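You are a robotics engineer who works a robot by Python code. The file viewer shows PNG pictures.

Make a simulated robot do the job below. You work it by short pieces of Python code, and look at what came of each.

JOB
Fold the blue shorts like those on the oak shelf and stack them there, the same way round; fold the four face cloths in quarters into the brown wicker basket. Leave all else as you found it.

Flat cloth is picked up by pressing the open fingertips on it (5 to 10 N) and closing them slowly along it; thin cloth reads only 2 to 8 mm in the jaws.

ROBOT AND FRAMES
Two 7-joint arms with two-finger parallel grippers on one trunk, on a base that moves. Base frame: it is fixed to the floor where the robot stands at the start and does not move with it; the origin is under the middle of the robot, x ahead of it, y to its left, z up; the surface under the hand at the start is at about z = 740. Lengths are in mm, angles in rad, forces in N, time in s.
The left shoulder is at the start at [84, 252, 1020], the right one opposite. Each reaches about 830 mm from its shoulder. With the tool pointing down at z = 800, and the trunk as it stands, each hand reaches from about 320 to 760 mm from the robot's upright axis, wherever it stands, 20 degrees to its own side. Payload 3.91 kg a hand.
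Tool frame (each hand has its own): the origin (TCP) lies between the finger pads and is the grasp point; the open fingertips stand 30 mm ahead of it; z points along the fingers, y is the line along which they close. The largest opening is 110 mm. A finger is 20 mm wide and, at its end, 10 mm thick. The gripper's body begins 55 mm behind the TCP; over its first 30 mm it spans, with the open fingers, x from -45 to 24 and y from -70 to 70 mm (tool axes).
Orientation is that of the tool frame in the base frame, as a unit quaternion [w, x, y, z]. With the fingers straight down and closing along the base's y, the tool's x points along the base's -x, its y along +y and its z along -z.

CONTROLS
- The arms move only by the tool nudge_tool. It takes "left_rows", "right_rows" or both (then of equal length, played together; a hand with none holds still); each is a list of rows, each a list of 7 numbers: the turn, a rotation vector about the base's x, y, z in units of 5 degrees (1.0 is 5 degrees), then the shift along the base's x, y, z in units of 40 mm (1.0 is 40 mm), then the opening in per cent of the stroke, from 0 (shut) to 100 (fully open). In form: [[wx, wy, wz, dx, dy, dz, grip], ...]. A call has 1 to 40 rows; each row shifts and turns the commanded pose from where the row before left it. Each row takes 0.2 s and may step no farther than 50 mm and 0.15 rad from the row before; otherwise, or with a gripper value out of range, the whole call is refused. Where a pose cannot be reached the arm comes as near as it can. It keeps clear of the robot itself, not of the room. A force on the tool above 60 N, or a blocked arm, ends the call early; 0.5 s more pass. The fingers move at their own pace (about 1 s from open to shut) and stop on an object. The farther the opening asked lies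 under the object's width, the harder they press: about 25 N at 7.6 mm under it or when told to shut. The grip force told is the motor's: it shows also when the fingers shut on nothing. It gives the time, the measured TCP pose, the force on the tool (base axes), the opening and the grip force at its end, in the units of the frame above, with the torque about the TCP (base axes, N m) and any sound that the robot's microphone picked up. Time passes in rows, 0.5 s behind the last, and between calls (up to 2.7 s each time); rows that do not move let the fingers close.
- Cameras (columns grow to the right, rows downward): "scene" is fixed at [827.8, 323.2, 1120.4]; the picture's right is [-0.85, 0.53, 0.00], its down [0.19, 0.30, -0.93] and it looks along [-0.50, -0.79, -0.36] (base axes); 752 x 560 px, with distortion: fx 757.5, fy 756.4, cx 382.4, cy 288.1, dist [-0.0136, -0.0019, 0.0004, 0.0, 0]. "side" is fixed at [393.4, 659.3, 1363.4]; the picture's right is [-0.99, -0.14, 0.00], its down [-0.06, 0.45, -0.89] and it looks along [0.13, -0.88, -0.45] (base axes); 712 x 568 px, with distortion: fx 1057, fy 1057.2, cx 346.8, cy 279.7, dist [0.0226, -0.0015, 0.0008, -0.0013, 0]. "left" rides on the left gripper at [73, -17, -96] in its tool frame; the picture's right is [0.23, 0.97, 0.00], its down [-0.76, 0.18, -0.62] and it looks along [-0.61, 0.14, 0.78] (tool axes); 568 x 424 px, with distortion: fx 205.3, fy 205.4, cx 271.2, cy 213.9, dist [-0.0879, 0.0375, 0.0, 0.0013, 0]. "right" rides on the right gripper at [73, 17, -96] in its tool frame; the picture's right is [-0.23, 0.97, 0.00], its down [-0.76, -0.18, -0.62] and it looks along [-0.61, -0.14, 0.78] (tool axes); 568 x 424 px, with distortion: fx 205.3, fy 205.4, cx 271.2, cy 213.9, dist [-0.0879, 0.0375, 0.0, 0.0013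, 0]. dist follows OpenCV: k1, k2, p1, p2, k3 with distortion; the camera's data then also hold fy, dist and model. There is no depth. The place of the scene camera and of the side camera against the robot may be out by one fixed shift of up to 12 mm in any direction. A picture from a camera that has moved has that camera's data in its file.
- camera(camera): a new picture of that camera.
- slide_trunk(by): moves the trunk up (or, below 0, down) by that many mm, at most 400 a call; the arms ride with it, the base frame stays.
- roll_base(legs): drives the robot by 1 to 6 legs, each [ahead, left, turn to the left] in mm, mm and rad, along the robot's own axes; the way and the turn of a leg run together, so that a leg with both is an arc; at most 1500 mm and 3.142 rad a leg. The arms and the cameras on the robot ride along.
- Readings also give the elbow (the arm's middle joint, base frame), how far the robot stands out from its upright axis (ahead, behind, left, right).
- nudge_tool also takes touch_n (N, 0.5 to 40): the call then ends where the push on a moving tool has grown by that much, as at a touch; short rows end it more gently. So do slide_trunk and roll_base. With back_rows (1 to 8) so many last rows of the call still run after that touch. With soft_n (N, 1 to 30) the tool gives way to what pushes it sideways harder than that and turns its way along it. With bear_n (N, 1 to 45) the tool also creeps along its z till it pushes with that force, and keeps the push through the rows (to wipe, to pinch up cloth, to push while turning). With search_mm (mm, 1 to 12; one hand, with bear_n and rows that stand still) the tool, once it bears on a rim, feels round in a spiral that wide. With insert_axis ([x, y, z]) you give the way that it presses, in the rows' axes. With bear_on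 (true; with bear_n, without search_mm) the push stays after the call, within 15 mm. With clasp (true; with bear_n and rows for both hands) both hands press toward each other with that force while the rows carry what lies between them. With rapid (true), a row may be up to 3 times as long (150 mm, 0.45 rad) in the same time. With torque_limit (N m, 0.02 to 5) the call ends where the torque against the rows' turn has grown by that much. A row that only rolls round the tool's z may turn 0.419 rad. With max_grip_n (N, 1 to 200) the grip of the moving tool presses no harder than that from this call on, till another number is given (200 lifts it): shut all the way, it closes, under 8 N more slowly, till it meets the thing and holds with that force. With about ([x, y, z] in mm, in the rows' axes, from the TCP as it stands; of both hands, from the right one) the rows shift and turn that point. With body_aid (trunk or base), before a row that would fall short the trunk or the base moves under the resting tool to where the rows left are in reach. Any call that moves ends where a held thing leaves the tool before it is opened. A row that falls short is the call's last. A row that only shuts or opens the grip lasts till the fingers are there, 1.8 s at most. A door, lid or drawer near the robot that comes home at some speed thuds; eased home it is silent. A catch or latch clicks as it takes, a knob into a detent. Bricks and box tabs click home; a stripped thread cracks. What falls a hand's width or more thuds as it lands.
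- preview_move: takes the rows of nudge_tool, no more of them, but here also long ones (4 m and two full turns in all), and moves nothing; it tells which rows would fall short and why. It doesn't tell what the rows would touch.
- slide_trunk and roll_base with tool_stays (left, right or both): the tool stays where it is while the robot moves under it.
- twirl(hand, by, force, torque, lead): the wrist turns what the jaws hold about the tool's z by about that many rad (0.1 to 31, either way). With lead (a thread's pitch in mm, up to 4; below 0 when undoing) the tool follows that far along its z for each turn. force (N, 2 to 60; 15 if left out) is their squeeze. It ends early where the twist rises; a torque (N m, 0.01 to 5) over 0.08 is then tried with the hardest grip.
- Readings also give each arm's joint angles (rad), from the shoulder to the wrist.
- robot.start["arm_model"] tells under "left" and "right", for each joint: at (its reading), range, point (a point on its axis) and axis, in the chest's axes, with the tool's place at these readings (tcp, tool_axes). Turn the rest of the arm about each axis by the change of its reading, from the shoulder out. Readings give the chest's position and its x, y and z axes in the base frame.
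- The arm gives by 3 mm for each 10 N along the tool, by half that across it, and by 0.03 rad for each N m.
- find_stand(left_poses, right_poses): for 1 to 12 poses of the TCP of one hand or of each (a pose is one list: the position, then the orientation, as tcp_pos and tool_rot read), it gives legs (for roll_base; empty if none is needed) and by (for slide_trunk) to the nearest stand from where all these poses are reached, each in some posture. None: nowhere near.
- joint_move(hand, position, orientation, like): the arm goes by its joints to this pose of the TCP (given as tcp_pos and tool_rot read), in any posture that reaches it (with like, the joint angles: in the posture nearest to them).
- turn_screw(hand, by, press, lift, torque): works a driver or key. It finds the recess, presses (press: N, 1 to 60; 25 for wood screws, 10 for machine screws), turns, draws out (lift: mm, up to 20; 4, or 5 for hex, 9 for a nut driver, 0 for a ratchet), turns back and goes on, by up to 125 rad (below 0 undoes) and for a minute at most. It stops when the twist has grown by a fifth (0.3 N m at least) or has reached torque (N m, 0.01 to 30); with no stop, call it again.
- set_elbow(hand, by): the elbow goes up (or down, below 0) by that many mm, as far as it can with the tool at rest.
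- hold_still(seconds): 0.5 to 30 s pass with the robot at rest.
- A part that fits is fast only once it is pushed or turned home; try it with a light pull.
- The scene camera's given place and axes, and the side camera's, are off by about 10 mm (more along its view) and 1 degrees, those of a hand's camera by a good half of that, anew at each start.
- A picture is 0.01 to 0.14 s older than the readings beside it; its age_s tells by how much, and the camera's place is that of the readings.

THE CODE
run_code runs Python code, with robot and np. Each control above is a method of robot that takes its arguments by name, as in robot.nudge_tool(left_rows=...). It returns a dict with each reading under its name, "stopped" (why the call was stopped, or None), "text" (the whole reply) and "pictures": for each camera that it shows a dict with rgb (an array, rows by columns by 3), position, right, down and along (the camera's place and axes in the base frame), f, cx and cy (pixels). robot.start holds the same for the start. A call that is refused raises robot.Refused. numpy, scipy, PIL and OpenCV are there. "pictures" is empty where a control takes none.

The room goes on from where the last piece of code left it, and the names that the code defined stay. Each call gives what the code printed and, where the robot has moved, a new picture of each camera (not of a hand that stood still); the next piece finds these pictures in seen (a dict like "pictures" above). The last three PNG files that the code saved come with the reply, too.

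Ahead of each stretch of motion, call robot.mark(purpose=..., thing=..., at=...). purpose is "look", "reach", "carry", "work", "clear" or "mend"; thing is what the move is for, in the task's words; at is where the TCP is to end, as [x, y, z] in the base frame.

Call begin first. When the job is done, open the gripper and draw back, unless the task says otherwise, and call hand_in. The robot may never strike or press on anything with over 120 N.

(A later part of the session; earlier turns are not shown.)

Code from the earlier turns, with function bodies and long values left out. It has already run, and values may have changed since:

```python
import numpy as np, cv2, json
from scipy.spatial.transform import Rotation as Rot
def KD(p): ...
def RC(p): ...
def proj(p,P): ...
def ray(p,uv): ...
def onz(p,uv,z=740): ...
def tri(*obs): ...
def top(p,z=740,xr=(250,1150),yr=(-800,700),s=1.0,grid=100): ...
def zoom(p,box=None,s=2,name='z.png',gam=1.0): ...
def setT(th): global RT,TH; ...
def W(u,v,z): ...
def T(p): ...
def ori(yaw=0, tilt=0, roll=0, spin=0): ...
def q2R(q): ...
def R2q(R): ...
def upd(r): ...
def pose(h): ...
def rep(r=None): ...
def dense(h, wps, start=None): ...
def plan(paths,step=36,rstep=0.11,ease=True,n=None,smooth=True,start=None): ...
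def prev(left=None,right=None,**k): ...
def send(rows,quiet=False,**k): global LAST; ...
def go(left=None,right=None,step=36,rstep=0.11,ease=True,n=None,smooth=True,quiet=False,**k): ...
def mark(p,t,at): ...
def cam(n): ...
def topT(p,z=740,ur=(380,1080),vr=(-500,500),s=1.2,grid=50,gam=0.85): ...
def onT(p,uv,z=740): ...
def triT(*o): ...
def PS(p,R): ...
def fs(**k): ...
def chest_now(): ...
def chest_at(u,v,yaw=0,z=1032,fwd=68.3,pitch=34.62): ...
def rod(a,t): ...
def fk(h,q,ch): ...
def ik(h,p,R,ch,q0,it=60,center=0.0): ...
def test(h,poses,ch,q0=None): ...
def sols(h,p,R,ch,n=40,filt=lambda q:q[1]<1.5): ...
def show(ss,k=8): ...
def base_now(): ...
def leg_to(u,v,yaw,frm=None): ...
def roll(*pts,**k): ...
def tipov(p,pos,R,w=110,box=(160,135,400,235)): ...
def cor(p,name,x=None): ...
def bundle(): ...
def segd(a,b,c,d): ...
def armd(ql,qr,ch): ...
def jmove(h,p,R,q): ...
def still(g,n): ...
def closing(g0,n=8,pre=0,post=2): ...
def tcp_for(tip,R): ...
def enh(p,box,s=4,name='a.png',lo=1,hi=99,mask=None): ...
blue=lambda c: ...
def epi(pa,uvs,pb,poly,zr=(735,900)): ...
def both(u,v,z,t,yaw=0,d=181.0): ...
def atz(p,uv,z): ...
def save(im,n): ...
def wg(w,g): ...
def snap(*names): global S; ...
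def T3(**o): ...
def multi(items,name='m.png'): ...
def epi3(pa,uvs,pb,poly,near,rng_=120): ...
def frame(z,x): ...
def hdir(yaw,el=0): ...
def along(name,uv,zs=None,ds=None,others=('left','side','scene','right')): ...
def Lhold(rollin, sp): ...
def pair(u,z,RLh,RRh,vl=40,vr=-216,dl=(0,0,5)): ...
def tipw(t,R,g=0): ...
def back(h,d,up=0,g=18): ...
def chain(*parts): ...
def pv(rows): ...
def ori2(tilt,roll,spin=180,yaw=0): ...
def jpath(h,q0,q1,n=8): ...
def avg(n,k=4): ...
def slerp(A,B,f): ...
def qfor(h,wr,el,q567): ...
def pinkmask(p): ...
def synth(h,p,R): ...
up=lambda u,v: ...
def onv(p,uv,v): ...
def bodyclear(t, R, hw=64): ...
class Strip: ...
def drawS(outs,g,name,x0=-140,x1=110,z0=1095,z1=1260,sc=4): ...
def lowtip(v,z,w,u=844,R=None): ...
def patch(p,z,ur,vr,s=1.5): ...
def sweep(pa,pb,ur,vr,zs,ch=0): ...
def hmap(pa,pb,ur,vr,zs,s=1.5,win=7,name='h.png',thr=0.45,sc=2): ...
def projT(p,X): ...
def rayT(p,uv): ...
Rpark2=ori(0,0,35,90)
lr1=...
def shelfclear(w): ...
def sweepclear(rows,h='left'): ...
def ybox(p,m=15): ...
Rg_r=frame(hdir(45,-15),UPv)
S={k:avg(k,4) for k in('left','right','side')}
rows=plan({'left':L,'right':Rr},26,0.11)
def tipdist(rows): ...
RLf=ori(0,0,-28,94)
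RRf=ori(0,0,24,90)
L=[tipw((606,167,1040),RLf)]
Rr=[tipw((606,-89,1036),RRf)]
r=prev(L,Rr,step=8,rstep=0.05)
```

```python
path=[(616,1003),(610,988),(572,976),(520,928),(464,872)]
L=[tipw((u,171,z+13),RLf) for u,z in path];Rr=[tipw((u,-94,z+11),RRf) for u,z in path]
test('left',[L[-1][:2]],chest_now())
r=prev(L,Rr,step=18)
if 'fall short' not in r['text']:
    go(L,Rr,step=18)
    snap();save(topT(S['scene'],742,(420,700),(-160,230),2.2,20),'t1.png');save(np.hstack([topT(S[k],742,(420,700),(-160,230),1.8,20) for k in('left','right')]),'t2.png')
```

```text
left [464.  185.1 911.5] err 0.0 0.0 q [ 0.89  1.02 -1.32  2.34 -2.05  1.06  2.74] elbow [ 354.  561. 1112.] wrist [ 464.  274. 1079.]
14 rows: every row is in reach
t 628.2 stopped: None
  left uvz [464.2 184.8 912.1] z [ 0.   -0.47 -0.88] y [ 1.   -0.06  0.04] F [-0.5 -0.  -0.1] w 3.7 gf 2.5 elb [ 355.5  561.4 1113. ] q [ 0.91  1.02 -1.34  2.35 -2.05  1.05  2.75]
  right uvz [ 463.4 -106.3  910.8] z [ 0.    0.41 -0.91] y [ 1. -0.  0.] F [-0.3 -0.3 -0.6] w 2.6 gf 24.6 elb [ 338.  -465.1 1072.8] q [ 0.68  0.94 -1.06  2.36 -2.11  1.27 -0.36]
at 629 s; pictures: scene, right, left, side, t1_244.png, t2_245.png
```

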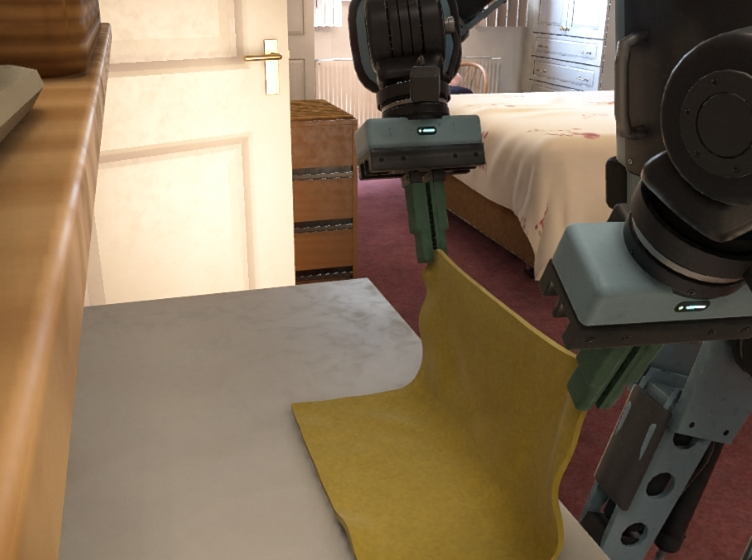

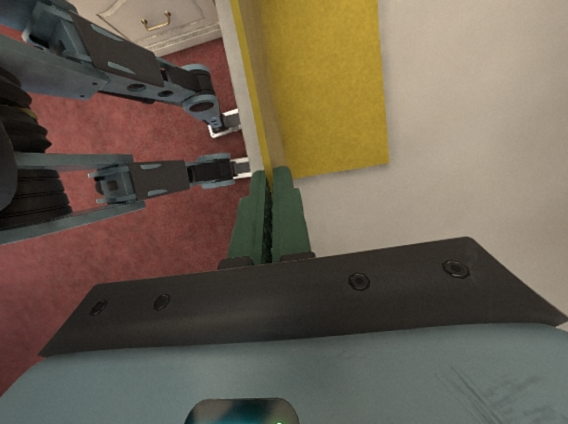

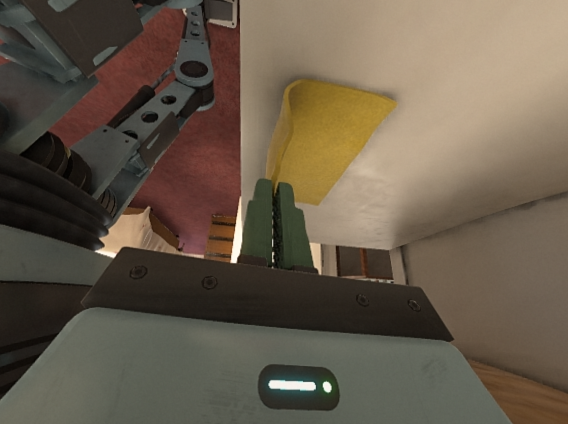

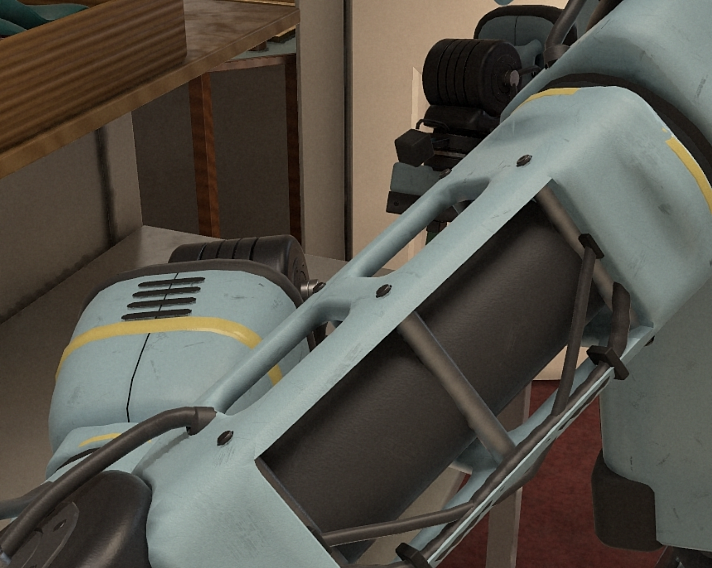

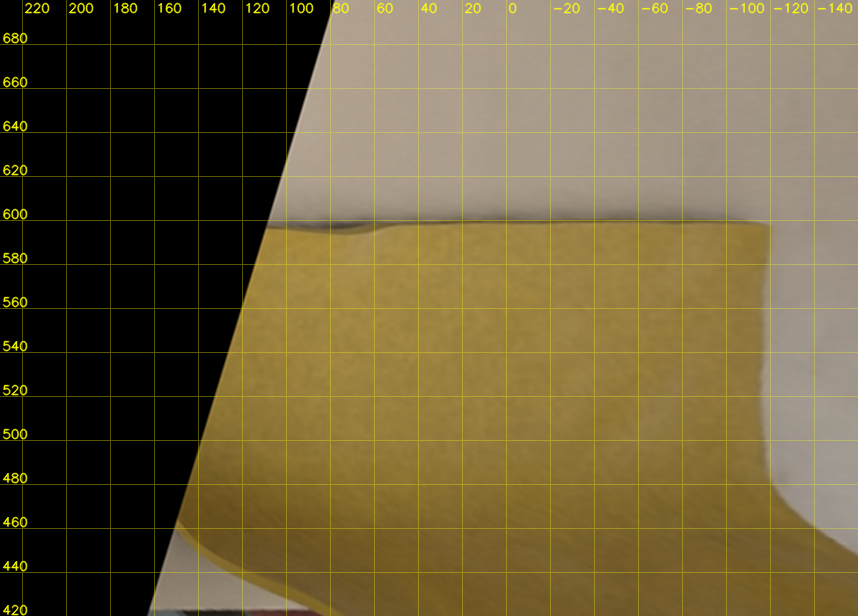

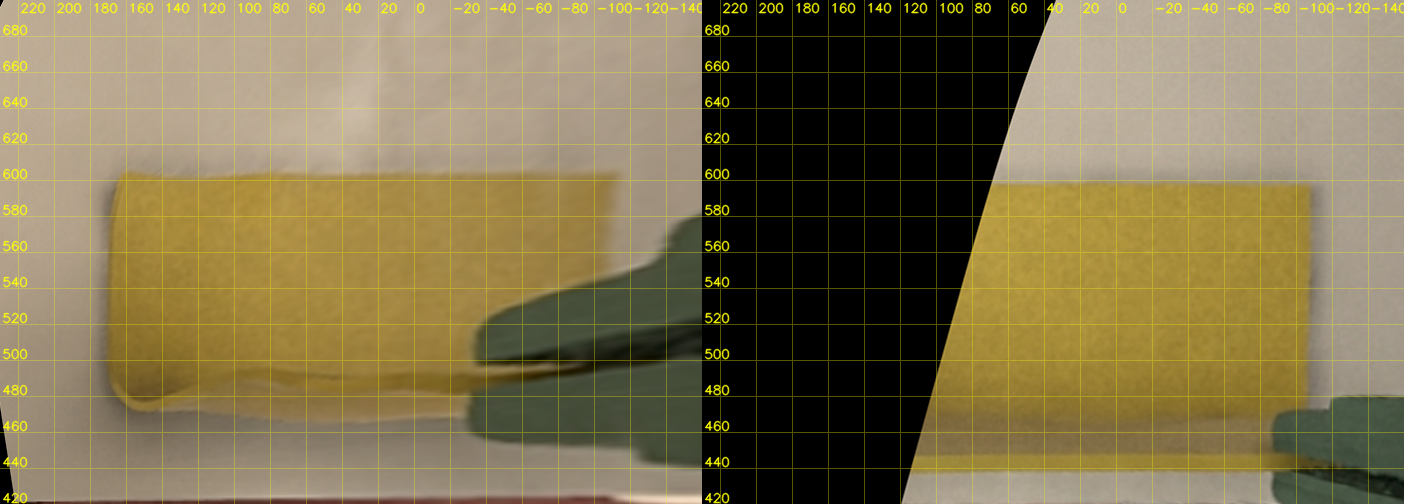

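```python
fp=[(497,868,-10,.35),(538,832,-22,.7),(565,792,-32,.95),(577,757,-36,1)]
L=[tipw((u+2*f,171,z),ori(0,t*0.9,-28+8*f,94)) for u,z,t,f in fp]
Rr=[tipw((u-2*f,-94,z),ori(0,t*0.9,24-4*f,90)) for u,z,t,f in fp]
for h,w in(('L',L[-1]),('R',Rr[-1])):
    print(h,min(T(w[0]+w[1].apply([x,y,z]))[2] for x in(-45,24) for y in(-70,70) for z in(-55,-85)),T(w[0]+w[1].apply([73,0,-96])))
r=prev(L,Rr,step=18,rstep=0.08)
if 'fall short' not in r['text']:
    go(L,Rr,step=18,rstep=0.08)
    snap();multi([('left',(150,60,400,260),3.5,0.6),('right',(150,60,400,260),3.5,0.6)],'m2.png')
```

```text
L 780.6 [633.4 282.5 833.2]
R 773.9 [651.8 -68.5 878.1]
12 rows: every row is in reach
t 631.4 stopped: None
  left uvz [593.6 181.3 780.4] z [-0.5  -0.34 -0.79] y [ 0.85 -0.07 -0.51] F [-0.8  2.3  0.6] w 3.6 gf 2.7 elb [ 458.8  408.8 1056.1] q [ 1.02  0.44 -1.36  1.12 -1.47  1.44  2.14]
  right uvz [ 590.3 -103.9  780.7] z [-0.5   0.34 -0.79] y [ 0.84 -0.   -0.54] F [-0.1  0.1  1.2] w 2.6 gf 25.0 elb [ 439.7 -325.6 1031.9] q [ 0.9   0.43 -1.14  1.14 -1.64  1.55 -0.91]
at 631 s; pictures: scene, right, left, side, m2_246.png
```

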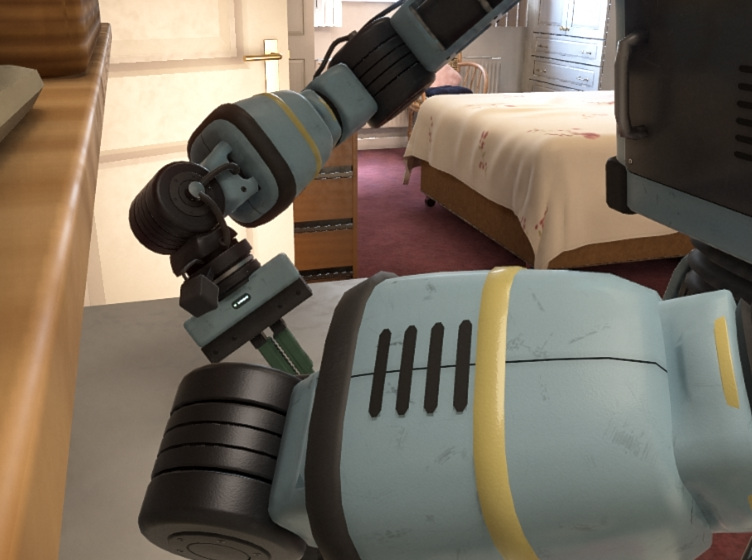

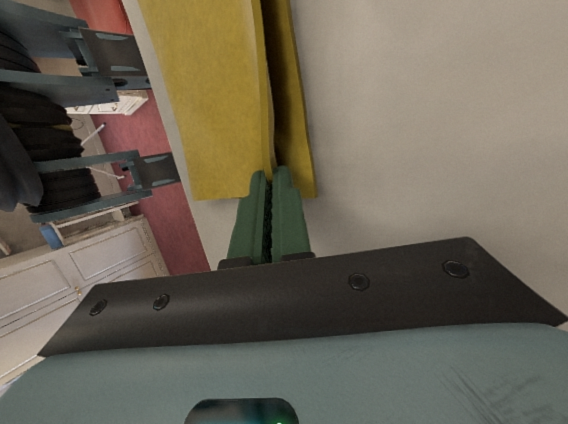

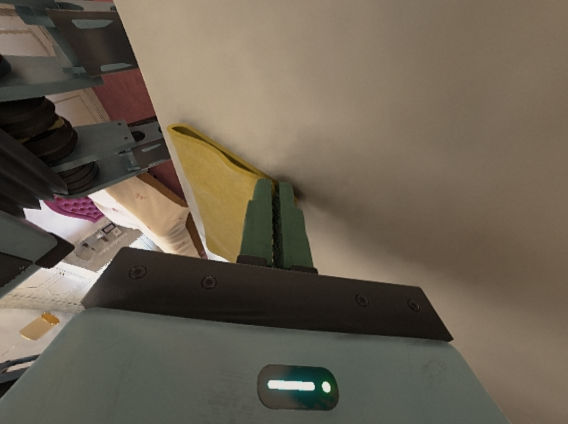

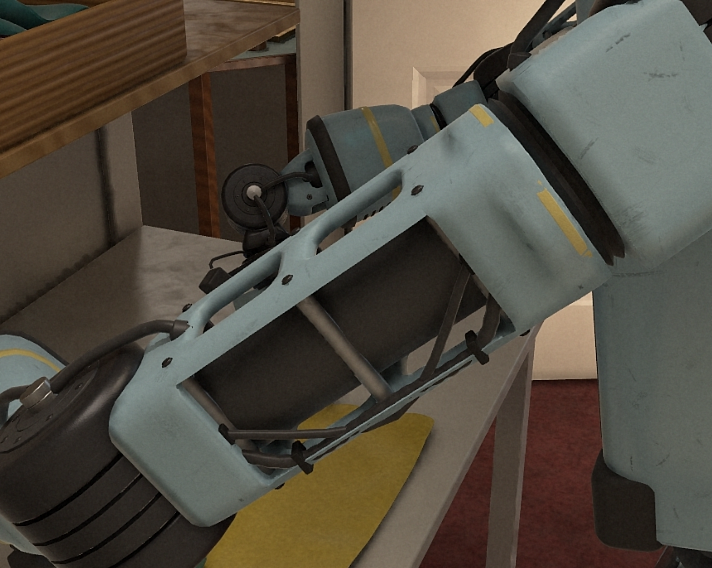

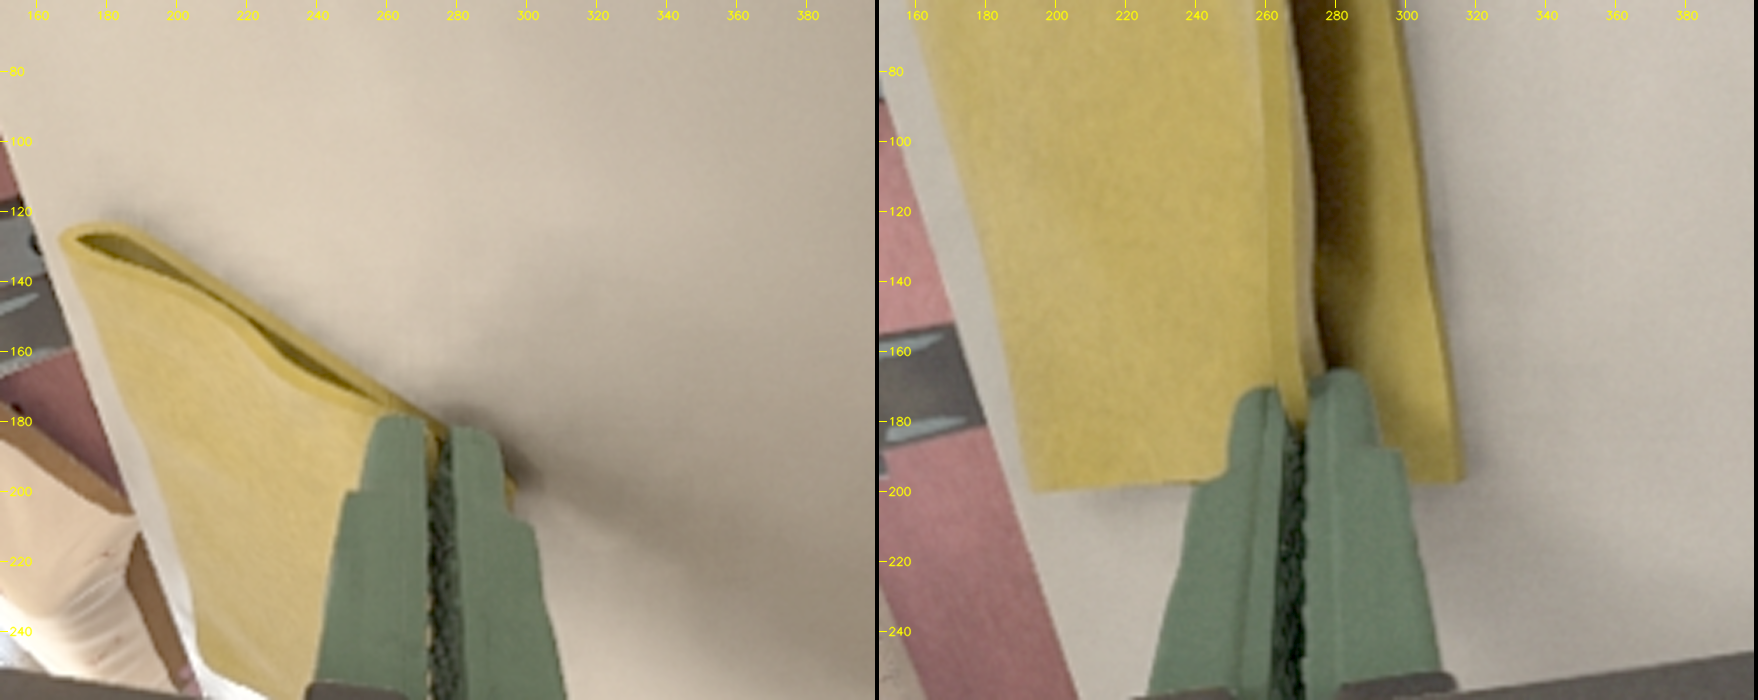

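```python
Rs=ori(0,10,0,180)
L0=[back('left',32,0,18)];R0_=[back('right',32,0,18)]
pl,Rl0=pose('left');pr,Rr0=pose('right')
L1=[tipw((572,165,812),slerp(Rl0,Rs,.35),30),tipw((542,128,820),slerp(Rl0,Rs,.75),40),tipw((533,106,795),Rs,40)]
R1=[tipw((580,-135,830),slerp(Rr0,Rpark2,.45),30),tipw((570,-200,895),slerp(Rr0,Rpark2,.85),40),tipw((560,-250,925),Rpark2,45)]
rows=chain((L0,R0_,dict(step=13)),(L1,R1,dict(step=30,rstep=0.13)))
rows['left_rows']=still(14,2)+rows['left_rows'];rows['right_rows']=still(14,2)+rows['right_rows']
for k in rows:
    for r_ in rows[k]: r_[6]=max(r_[6],14.)
print(sweepclear(rows).min(),sweepclear(rows,'right').min())
if pv(rows):
    mark('clear','yellow face cloth',L1[-1][0]);send(rows)
    snap();save(np.hstack([topT(S[k],746,(420,680),(-140,230),2,20) for k in('left','right')]),'t2.png')
```

```text
25.0 16.0
21 rows: every row is in reach
t 636.5 stopped: None
  left uvz [527.9 105.8 824.4] z [ 0.17  0.01 -0.99] y [-0.   -1.   -0.01] F [0.  0.3 0. ] w 44.5 gf 0.1 elb [ 486.3  402.6 1091.8] q [ 1.21  0.42 -1.79  1.93 -2.35  1.38  1.66]
  right uvz [ 559.9 -267.6  949.5] z [-0.    0.57 -0.82] y [ 1.    0.01 -0.  ] F [-0.5 -0.3 -0.4] w 50.7 gf 0.0 elb [ 293.  -521.6 1156.1] q [ 0.63  1.26 -0.76  1.95 -1.37  1.14 -1.15]
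at 637 s; pictures: scene, right, left, side, t2_247.png
```

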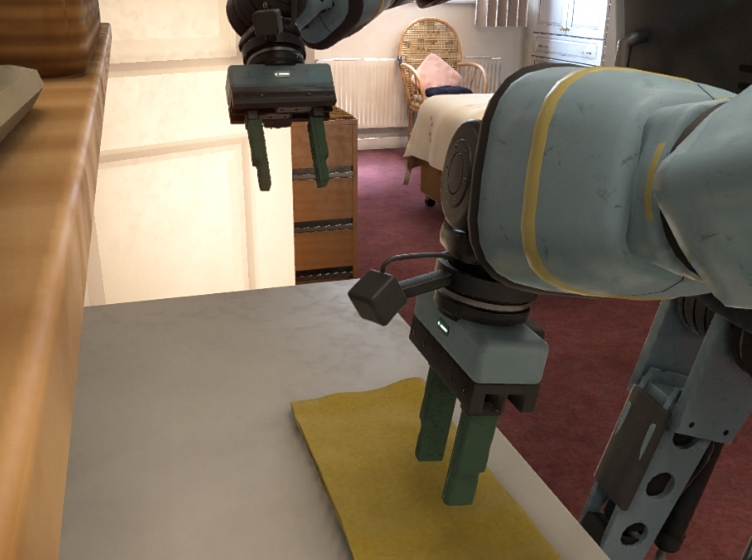

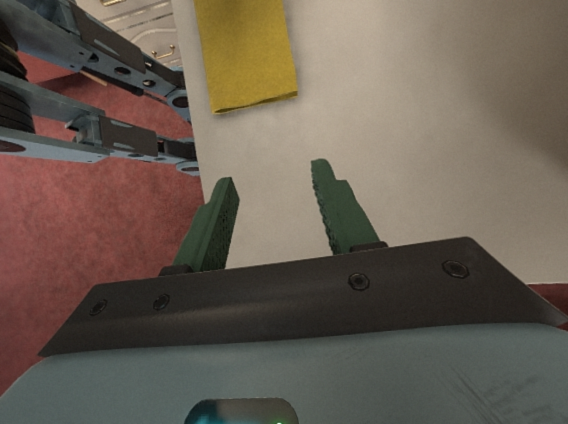

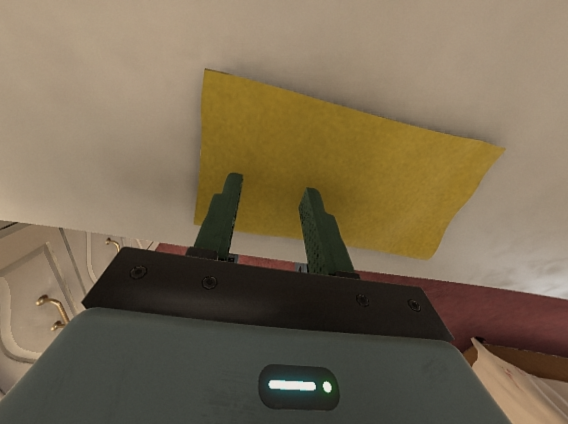

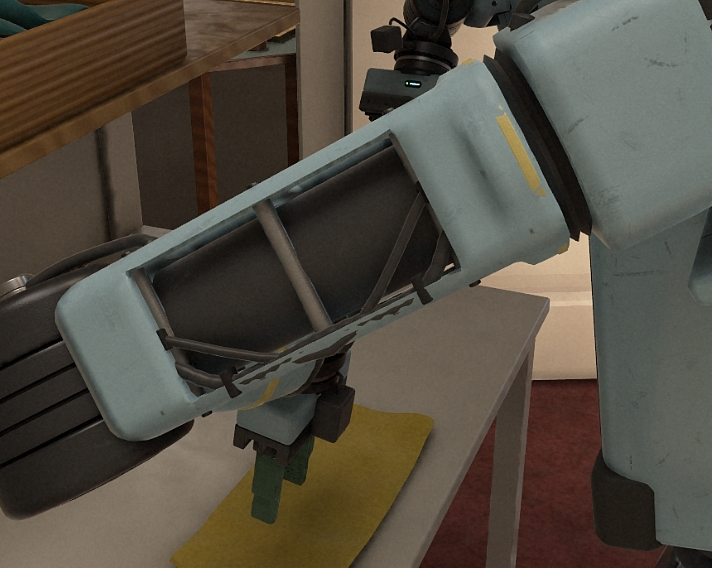

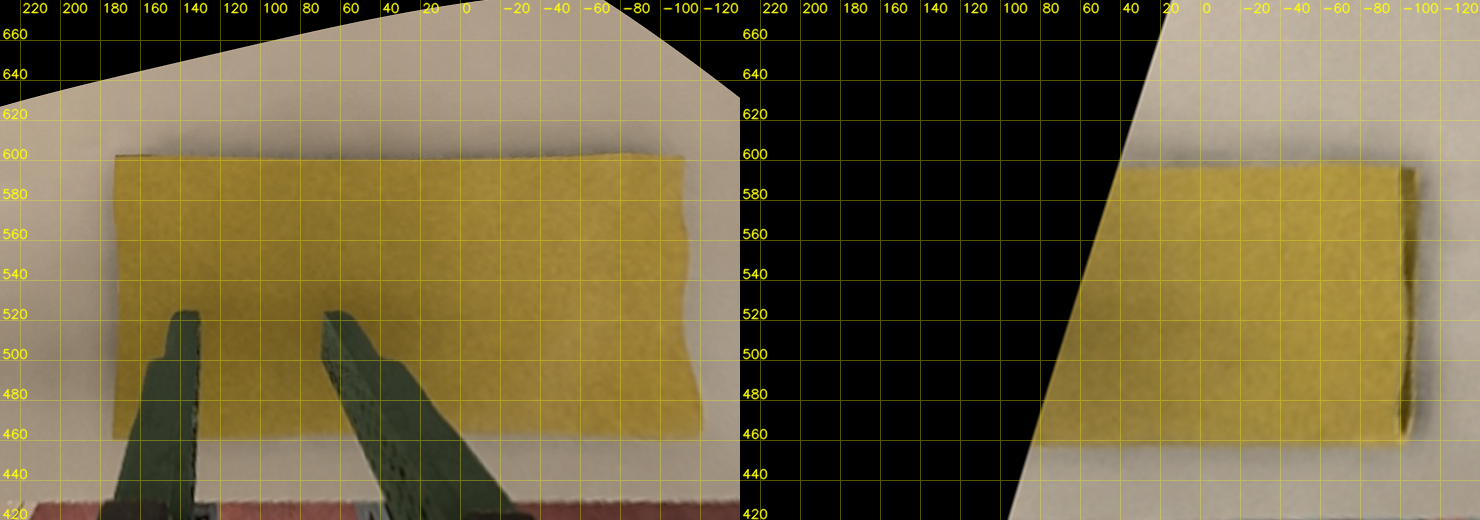

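```python
import inspect
print(pose('left'))
```

```text
(array([537.4, -32.6, 824.4]), Rotation.from_matrix(array([[ 0.9526015 , -0.25627235,  0.16393557],
                            [-0.25358409, -0.96658683, -0.03748356],
                            [ 0.16806397, -0.00586456, -0.98575865]])))
at 637 s; pictures: none, as the robot has not moved
```

```python
snap()
a=topT(S['side'],742,(400,720),(-250,520),1.3,50)
b=topT(S['left'],742,(400,720),(-250,520),1.3,50)
save(a,'a.png');save(b,'b.png')
save(S['scene']['rgb'],'c.png')
import linecache
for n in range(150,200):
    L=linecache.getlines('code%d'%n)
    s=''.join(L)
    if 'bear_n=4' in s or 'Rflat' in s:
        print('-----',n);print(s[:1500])
```

```text
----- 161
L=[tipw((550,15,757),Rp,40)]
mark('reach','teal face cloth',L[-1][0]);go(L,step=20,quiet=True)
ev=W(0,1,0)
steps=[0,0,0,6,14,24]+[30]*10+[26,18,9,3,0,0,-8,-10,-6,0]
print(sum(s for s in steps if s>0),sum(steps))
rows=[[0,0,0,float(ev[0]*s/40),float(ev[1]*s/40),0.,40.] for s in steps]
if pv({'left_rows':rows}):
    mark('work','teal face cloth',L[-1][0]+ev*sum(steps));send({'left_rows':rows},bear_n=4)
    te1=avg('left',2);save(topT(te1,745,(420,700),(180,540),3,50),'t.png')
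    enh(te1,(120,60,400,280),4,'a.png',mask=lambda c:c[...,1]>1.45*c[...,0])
at 637 s; pictures: a_248.png, b_249.png, c_250.png
```

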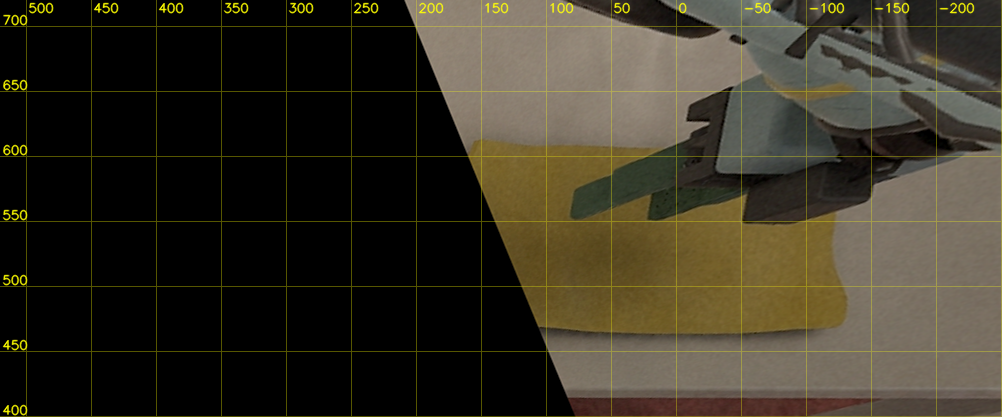

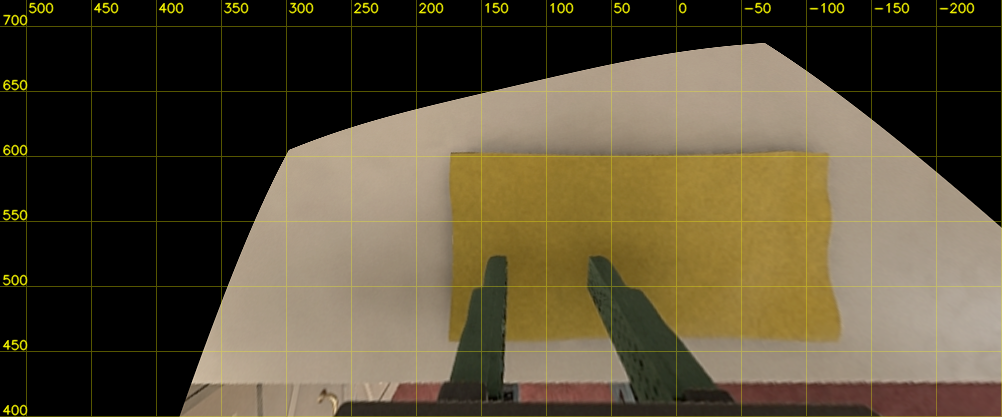

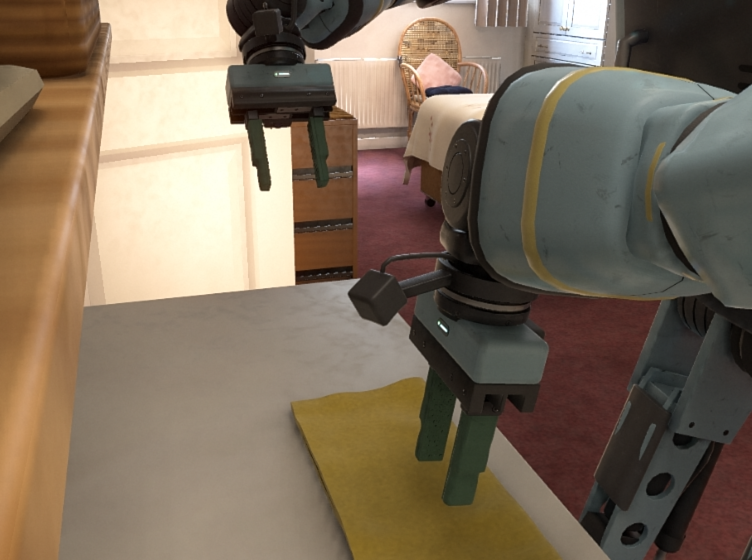

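```python
Rs=ori(0,10,0,180)
L=[tipw((534,109,751),Rs,40)];L2=[tipw((544,424,751),Rs,40)]
r=prev(L+L2,None,step=25)
if 'fall short' not in r['text']:
    mark('work','yellow face cloth',L2[-1][0])
    go(L,None,step=16,rstep=0.08,quiet=True)
    p,R=pose('left');d=L2[0][0]-p;d[2]=0;n=15
    f=np.diff((1-np.cos(np.linspace(0,np.pi,n+1)))/2*0.5+np.linspace(0,1,n+1)*0.5)
    rows={'left_rows':still(40,3)+[[0,0,0,*(d*x/40),40.] for x in f]}
    send(rows,bear_n=4)
    snap('left');save(topT(S['left'],746,(420,680),(150,540),2.4,20),'t1.png')
```

```text
16 rows: every row is in reach
t 642.2 stopped: None
  left uvz [538.3 423.5 778.8] z [ 0.18 -0.   -0.98] y [-0. -1.  0.] F [-0.1 -0.5  3.2] w 44.3 gf 0.1 elb [ 339.7  590.3 1167. ] q [ 1.16  1.18 -1.84  1.87 -2.29  0.8   1.02]
  right uvz [ 559.8 -267.7  949.3] z [-0.    0.57 -0.82] y [ 1.    0.01 -0.  ] F [-0.6 -0.2 -0.3] w 50.7 gf 0.1 elb [ 293.  -521.6 1156.1] q [ 0.63  1.26 -0.76  1.95 -1.37  1.14 -1.15]
at 642 s; pictures: scene, left, side, t1_251.png
```

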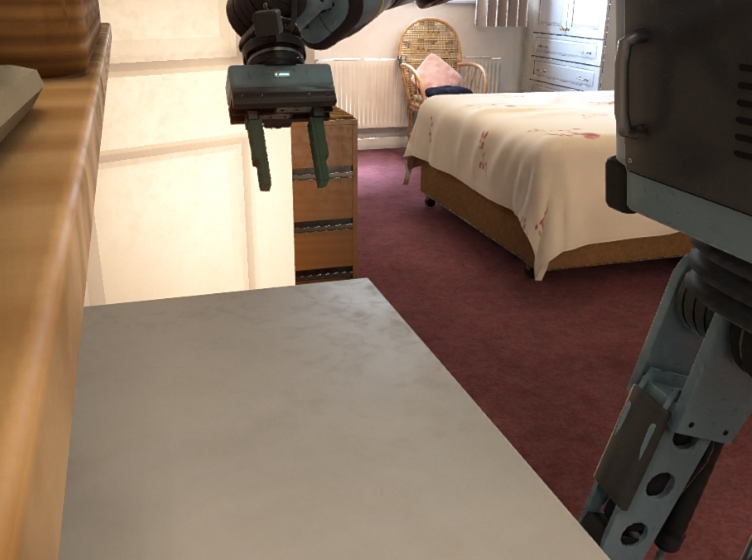

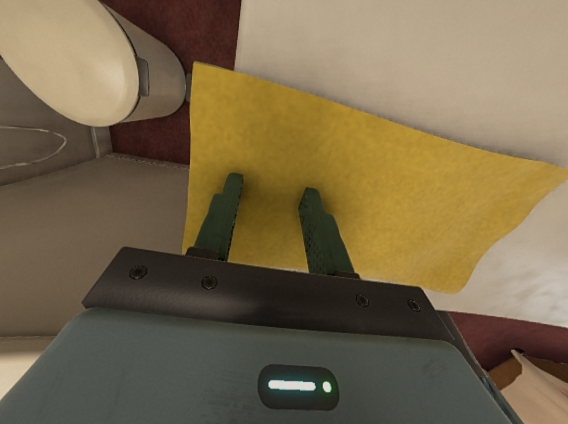

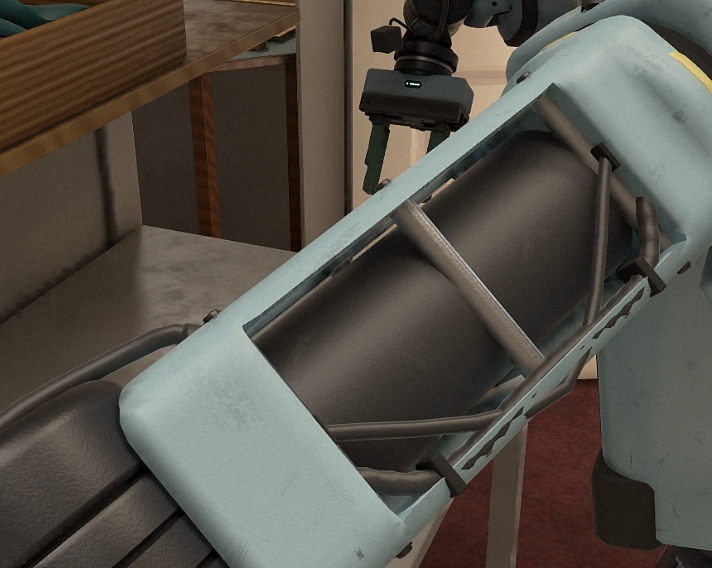

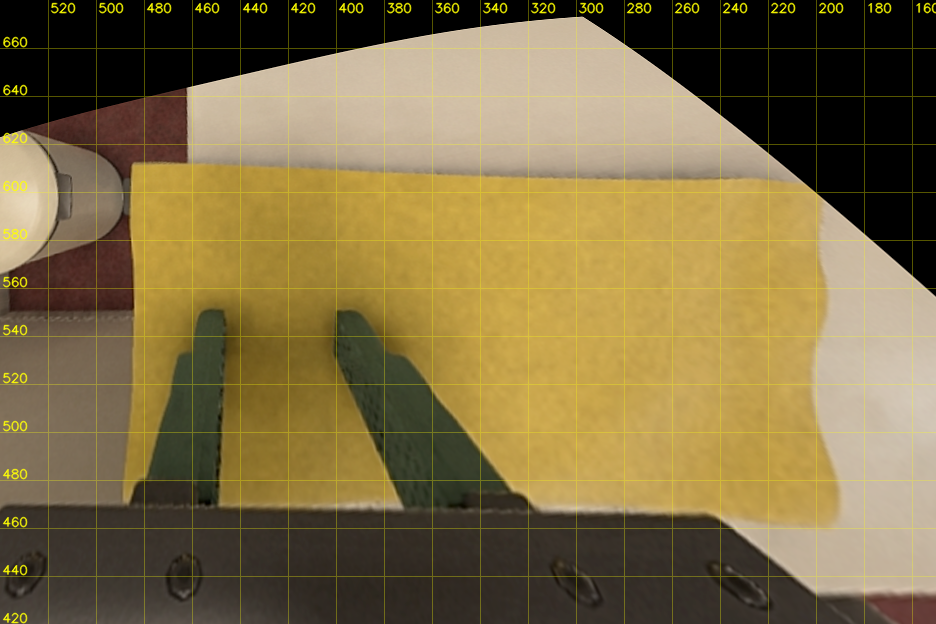

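```python
Rflat=ori2(30,-65)
L=[tipw((546,440,780),slerp(Rs,Rflat,.08),40),tipw((544,480,790),slerp(Rs,Rflat,.5),40),tipw((540,500,762),slerp(Rs,Rflat,.9),40),tipw((538,495,735),Rflat,40)]
r=prev(L,None,step=22,rstep=0.1)
if 'fall short' not in r['text']:
    mark('reach','yellow face cloth',tcp_for(W(549,468,745),Rflat))
    go(L,None,step=22,rstep=0.1)
    yq=avg('left',3);zoom(yq,(160,60,400,270),4.5,'z1.png',0.6)
```

```text
14 rows: every row is in reach
t 645.5 stopped: None
  left uvz [523.4 519.2 744.7] z [ 0.5  -0.79 -0.37] y [ 0.01 -0.42  0.91] F [-0.2 -0.1 -0.2] w 44.5 gf 0.0 elb [ 294.7  559.1 1070. ] q [ 0.54  1.01 -1.42  0.75  0.2   1.23 -1.2 ]
  right uvz [ 559.9 -267.5  949.5] z [-0.01  0.57 -0.82] y [ 1.    0.01 -0.  ] F [-0.4 -0.4 -0.3] w 50.7 gf 0.0 elb [ 293.  -521.6 1156.1] q [ 0.63  1.26 -0.76  1.95 -1.37  1.14 -1.15]
at 645 s; pictures: scene, left, side, z1_252.png
```

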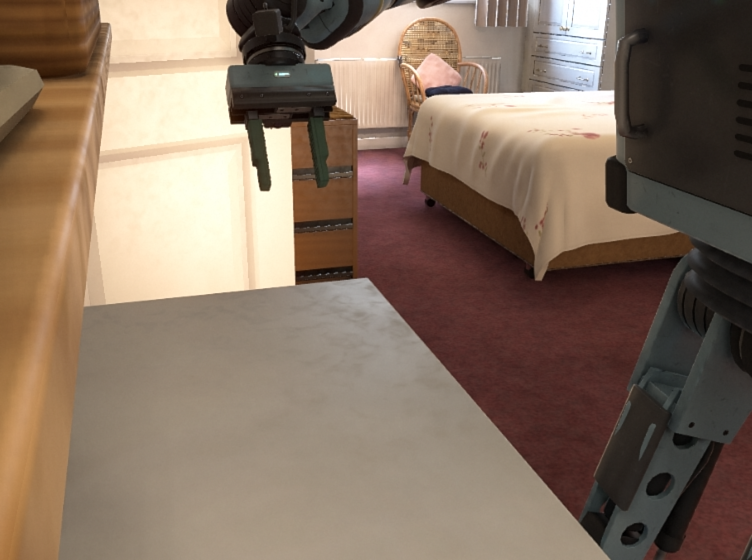

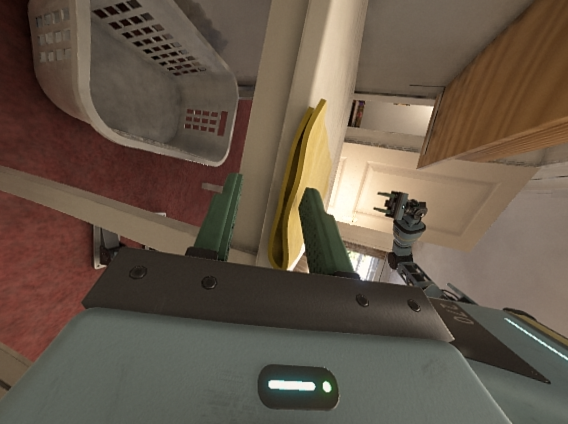

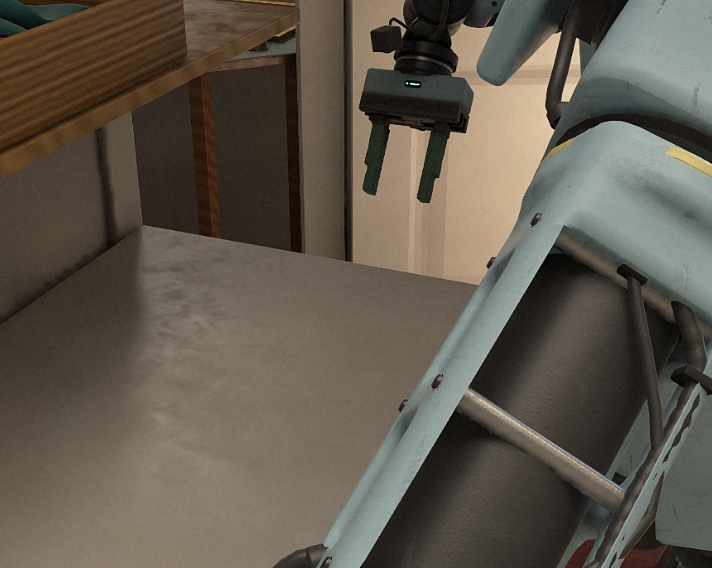

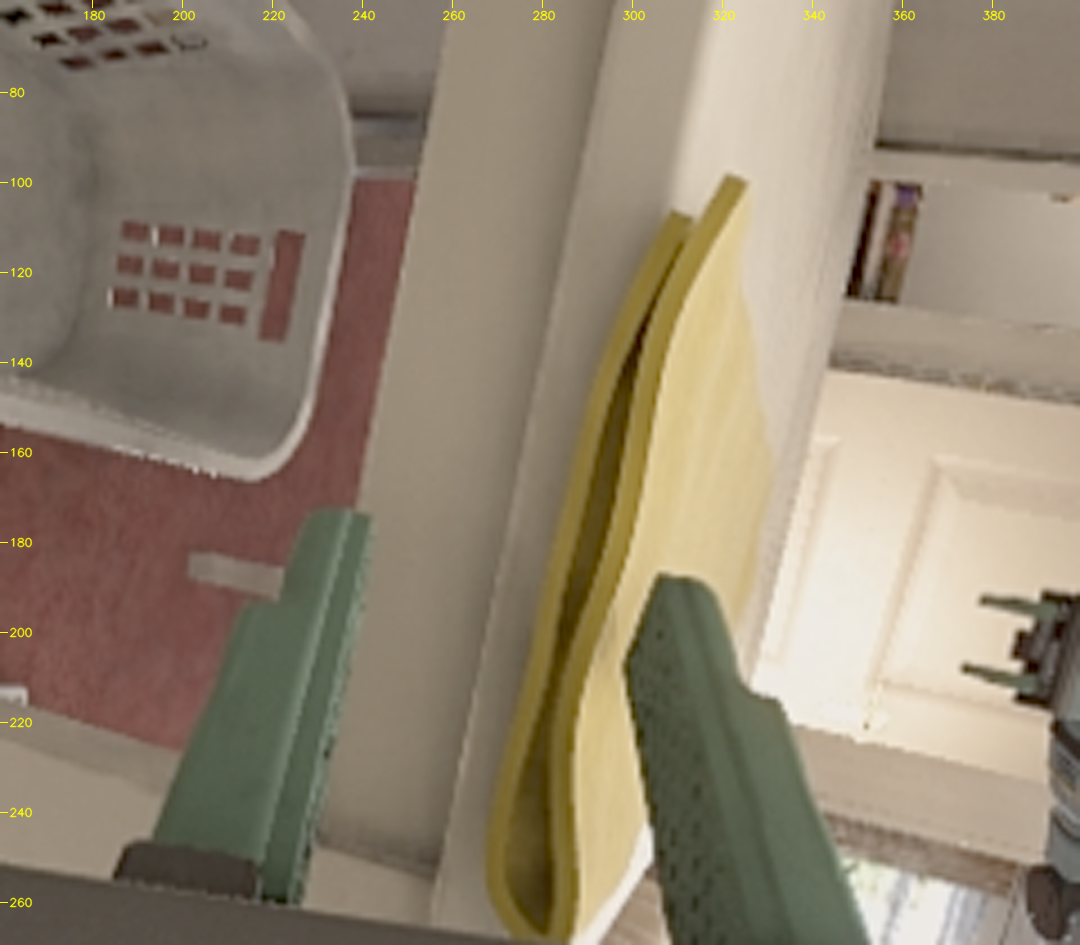

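```python
def onV(pic,uv,v):
    o,d=rayT(pic,uv);t=(v-o[1])/d[1];return (o+t*d).round(1)
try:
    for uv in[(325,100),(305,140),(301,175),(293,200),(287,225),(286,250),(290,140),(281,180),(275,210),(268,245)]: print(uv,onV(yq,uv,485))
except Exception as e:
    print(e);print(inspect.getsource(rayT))
p,R=pose('left')
for y in(22,-22):
    print([T(p+R.apply([x,y,30])).round(1) for x in(-10,10)])
```

```text
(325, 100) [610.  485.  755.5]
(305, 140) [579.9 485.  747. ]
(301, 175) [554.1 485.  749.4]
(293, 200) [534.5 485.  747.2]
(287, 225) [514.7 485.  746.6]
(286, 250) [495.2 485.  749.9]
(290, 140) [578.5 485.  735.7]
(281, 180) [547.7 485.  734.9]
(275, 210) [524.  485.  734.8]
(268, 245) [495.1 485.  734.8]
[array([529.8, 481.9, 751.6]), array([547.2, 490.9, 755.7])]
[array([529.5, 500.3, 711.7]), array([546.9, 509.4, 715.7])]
at 645 s; pictures: none, as the robot has not moved
```

```python
p,R=pose('left');rows=[]
for t,g in [((542,484,736),40),((546,471.5,736),40),((549,462.5,735.5),40),((549,464,737),32),((549,465.5,739.5),23),((549,467,742),13),((549,468.5,744),3),((549,469,745.5),0),((549,469,745.5),0),((549,469,745.5),0)]:
    q=tcp_for(W(*t),Rflat);rows.append([0,0,0,*((q-p)/40),g]);p=q
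send({'left_rows':rows})
yq2=avg('left',3);zoom(yq2,(160,60,400,270),4.5,'z1.png',0.6)
```

```text
t 647.7 stopped: None
  left uvz [534.5 492.5 756.7] z [ 0.49 -0.79 -0.37] y [ 0.01 -0.42  0.91] F [ 0.4 -0.7  1. ] w 7.4 gf 5.3 elb [ 289.3  571.9 1086.9] q [ 0.55  1.08 -1.4   0.95  0.19  1.09 -1.2 ]
  right uvz [ 559.9 -267.5  949.4] z [-0.    0.57 -0.82] y [ 1.    0.01 -0.  ] F [-0.2 -0.3 -0.1] w 50.7 gf 0.0 elb [ 293.  -521.6 1156.1] q [ 0.63  1.26 -0.76  1.95 -1.37  1.14 -1.15]
at 648 s; pictures: scene, left, side, z1_253.png
```

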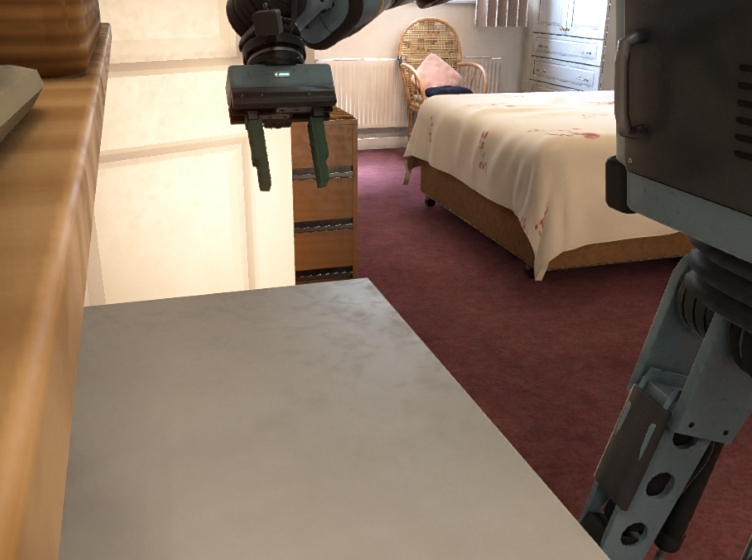

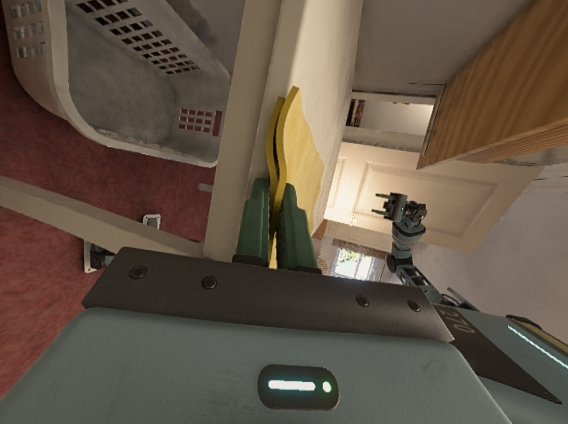

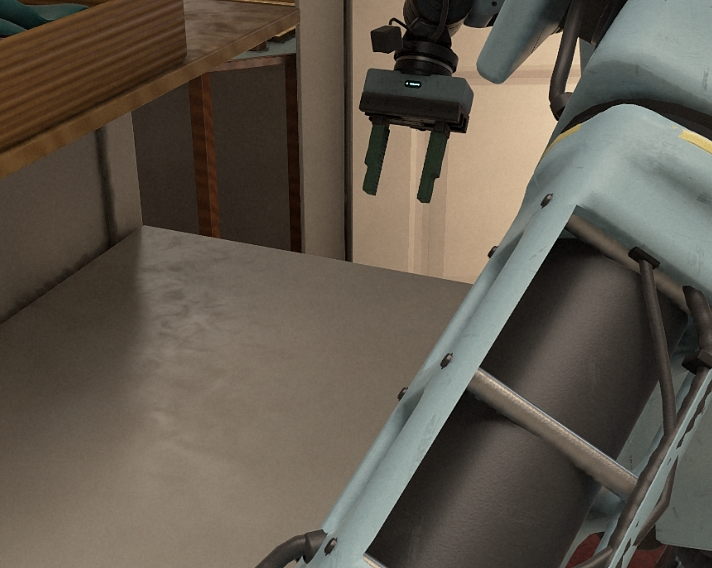

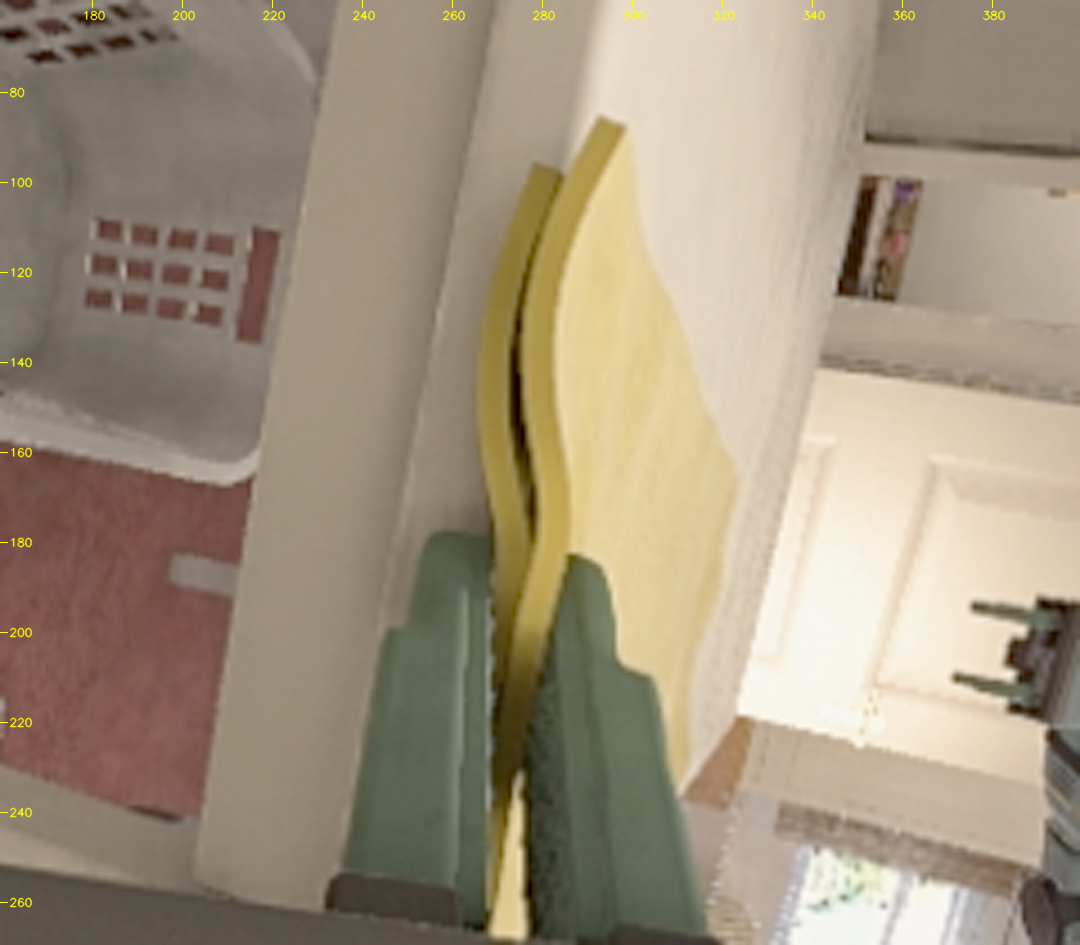

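```python
zoom(lr1,(60,20,440,280),3,'z1.png',0.7)
save(topT(lr1,1118,(720,1000),(-160,200),2.5,20),'t1.png')
print(T(lr1['position']))
Y=4
Rc=ori2(30,-62,180,Y)
wayA=[((552,455,790),Rflat),((560,375,900),ori2(30,-52)),((575,280,1010),ori2(30,-42)),((592,215,1110),ori2(30,-45)),((615,175,1290),ori2(30,-54,180,1)),((640,160,1425),ori2(30,-58,180,Y)),((720,155,1455),ori2(30,-58,180,Y)),((810,152,1448),ori2(30,-56,180,Y)),((848,152,1415),ori2(30,-52,180,Y))]
L=[tipw(t,R) for t,R in wayA]
q=test('left',[w[:2] for w in L],chest_now())
r=prev(L,None,step=32)
```

```text
[ 814.5  115.3 1391.8]
left [537.  478.5 801. ] err 0.1 0.0 q [ 0.56  1.23 -1.39  1.23  0.2   0.96 -1.19] elbow [ 275.  596. 1128.] wrist [442. 628. 870.]
left [545.  395.5 916. ] err 0.0 0.0 q [ 0.72  1.54 -1.35  1.96 -0.09  0.33 -0.9 ] elbow [ 242.  624. 1223.] wrist [ 450.  525. 1017.]
left [ 560.   297.4 1029.3] err 0.0 0.0 q [ 1.02  1.51 -1.25  2.38 -1.95  0.47  1.15] elbow [ 258.  622. 1230.] wrist [ 465.  408. 1152.]
left [ 577.   233.4 1128.4] err 0.0 0.0 q [ 1.23  1.32 -1.08  2.45 -1.87  0.78  1.41] elbow [ 316.  608. 1216.] wrist [ 482.  350. 1245.]
left [ 599.6  195.8 1305.3] err 0.0 0.0 q [ 1.6   1.07 -0.87  2.27 -1.54  1.06  1.56] elbow [ 395.  574. 1251.] wrist [ 502.  327. 1402.]
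left [ 623.5  180.9 1438.8] err 0.0 0.0 q [ 1.88  0.84 -0.83  1.96 -1.47  1.27  1.63] elbow [ 448.  525. 1312.] wrist [ 519.  314. 1526.]
left [ 703.5  175.9 1468.8] err 0.0 0.0 q [ 1.93  0.67 -0.88  1.61 -1.49  1.29  1.41] elbow [ 480.  482. 1330.] wrist [ 599.  309. 1556.]
left [ 793.5  172.4 1462.5] err 0.0 0.0 q [ 1.95  0.5  -0.93  1.21 -1.51  1.29  1.14] elbow [ 507.  430. 1341.] wrist [ 689.  302. 1554.]
left [ 831.6  171.4 1431. ] err 0.1 0.0 q [ 1.94  0.43 -0.96  1.06 -1.54  1.28  1.  ] elbow [ 517.  409. 1338.] wrist [ 728.  294. 1532.]
33 rows: every row is in reach
at 648 s; pictures: scene, side, z1_254.png, t1_255.png
```

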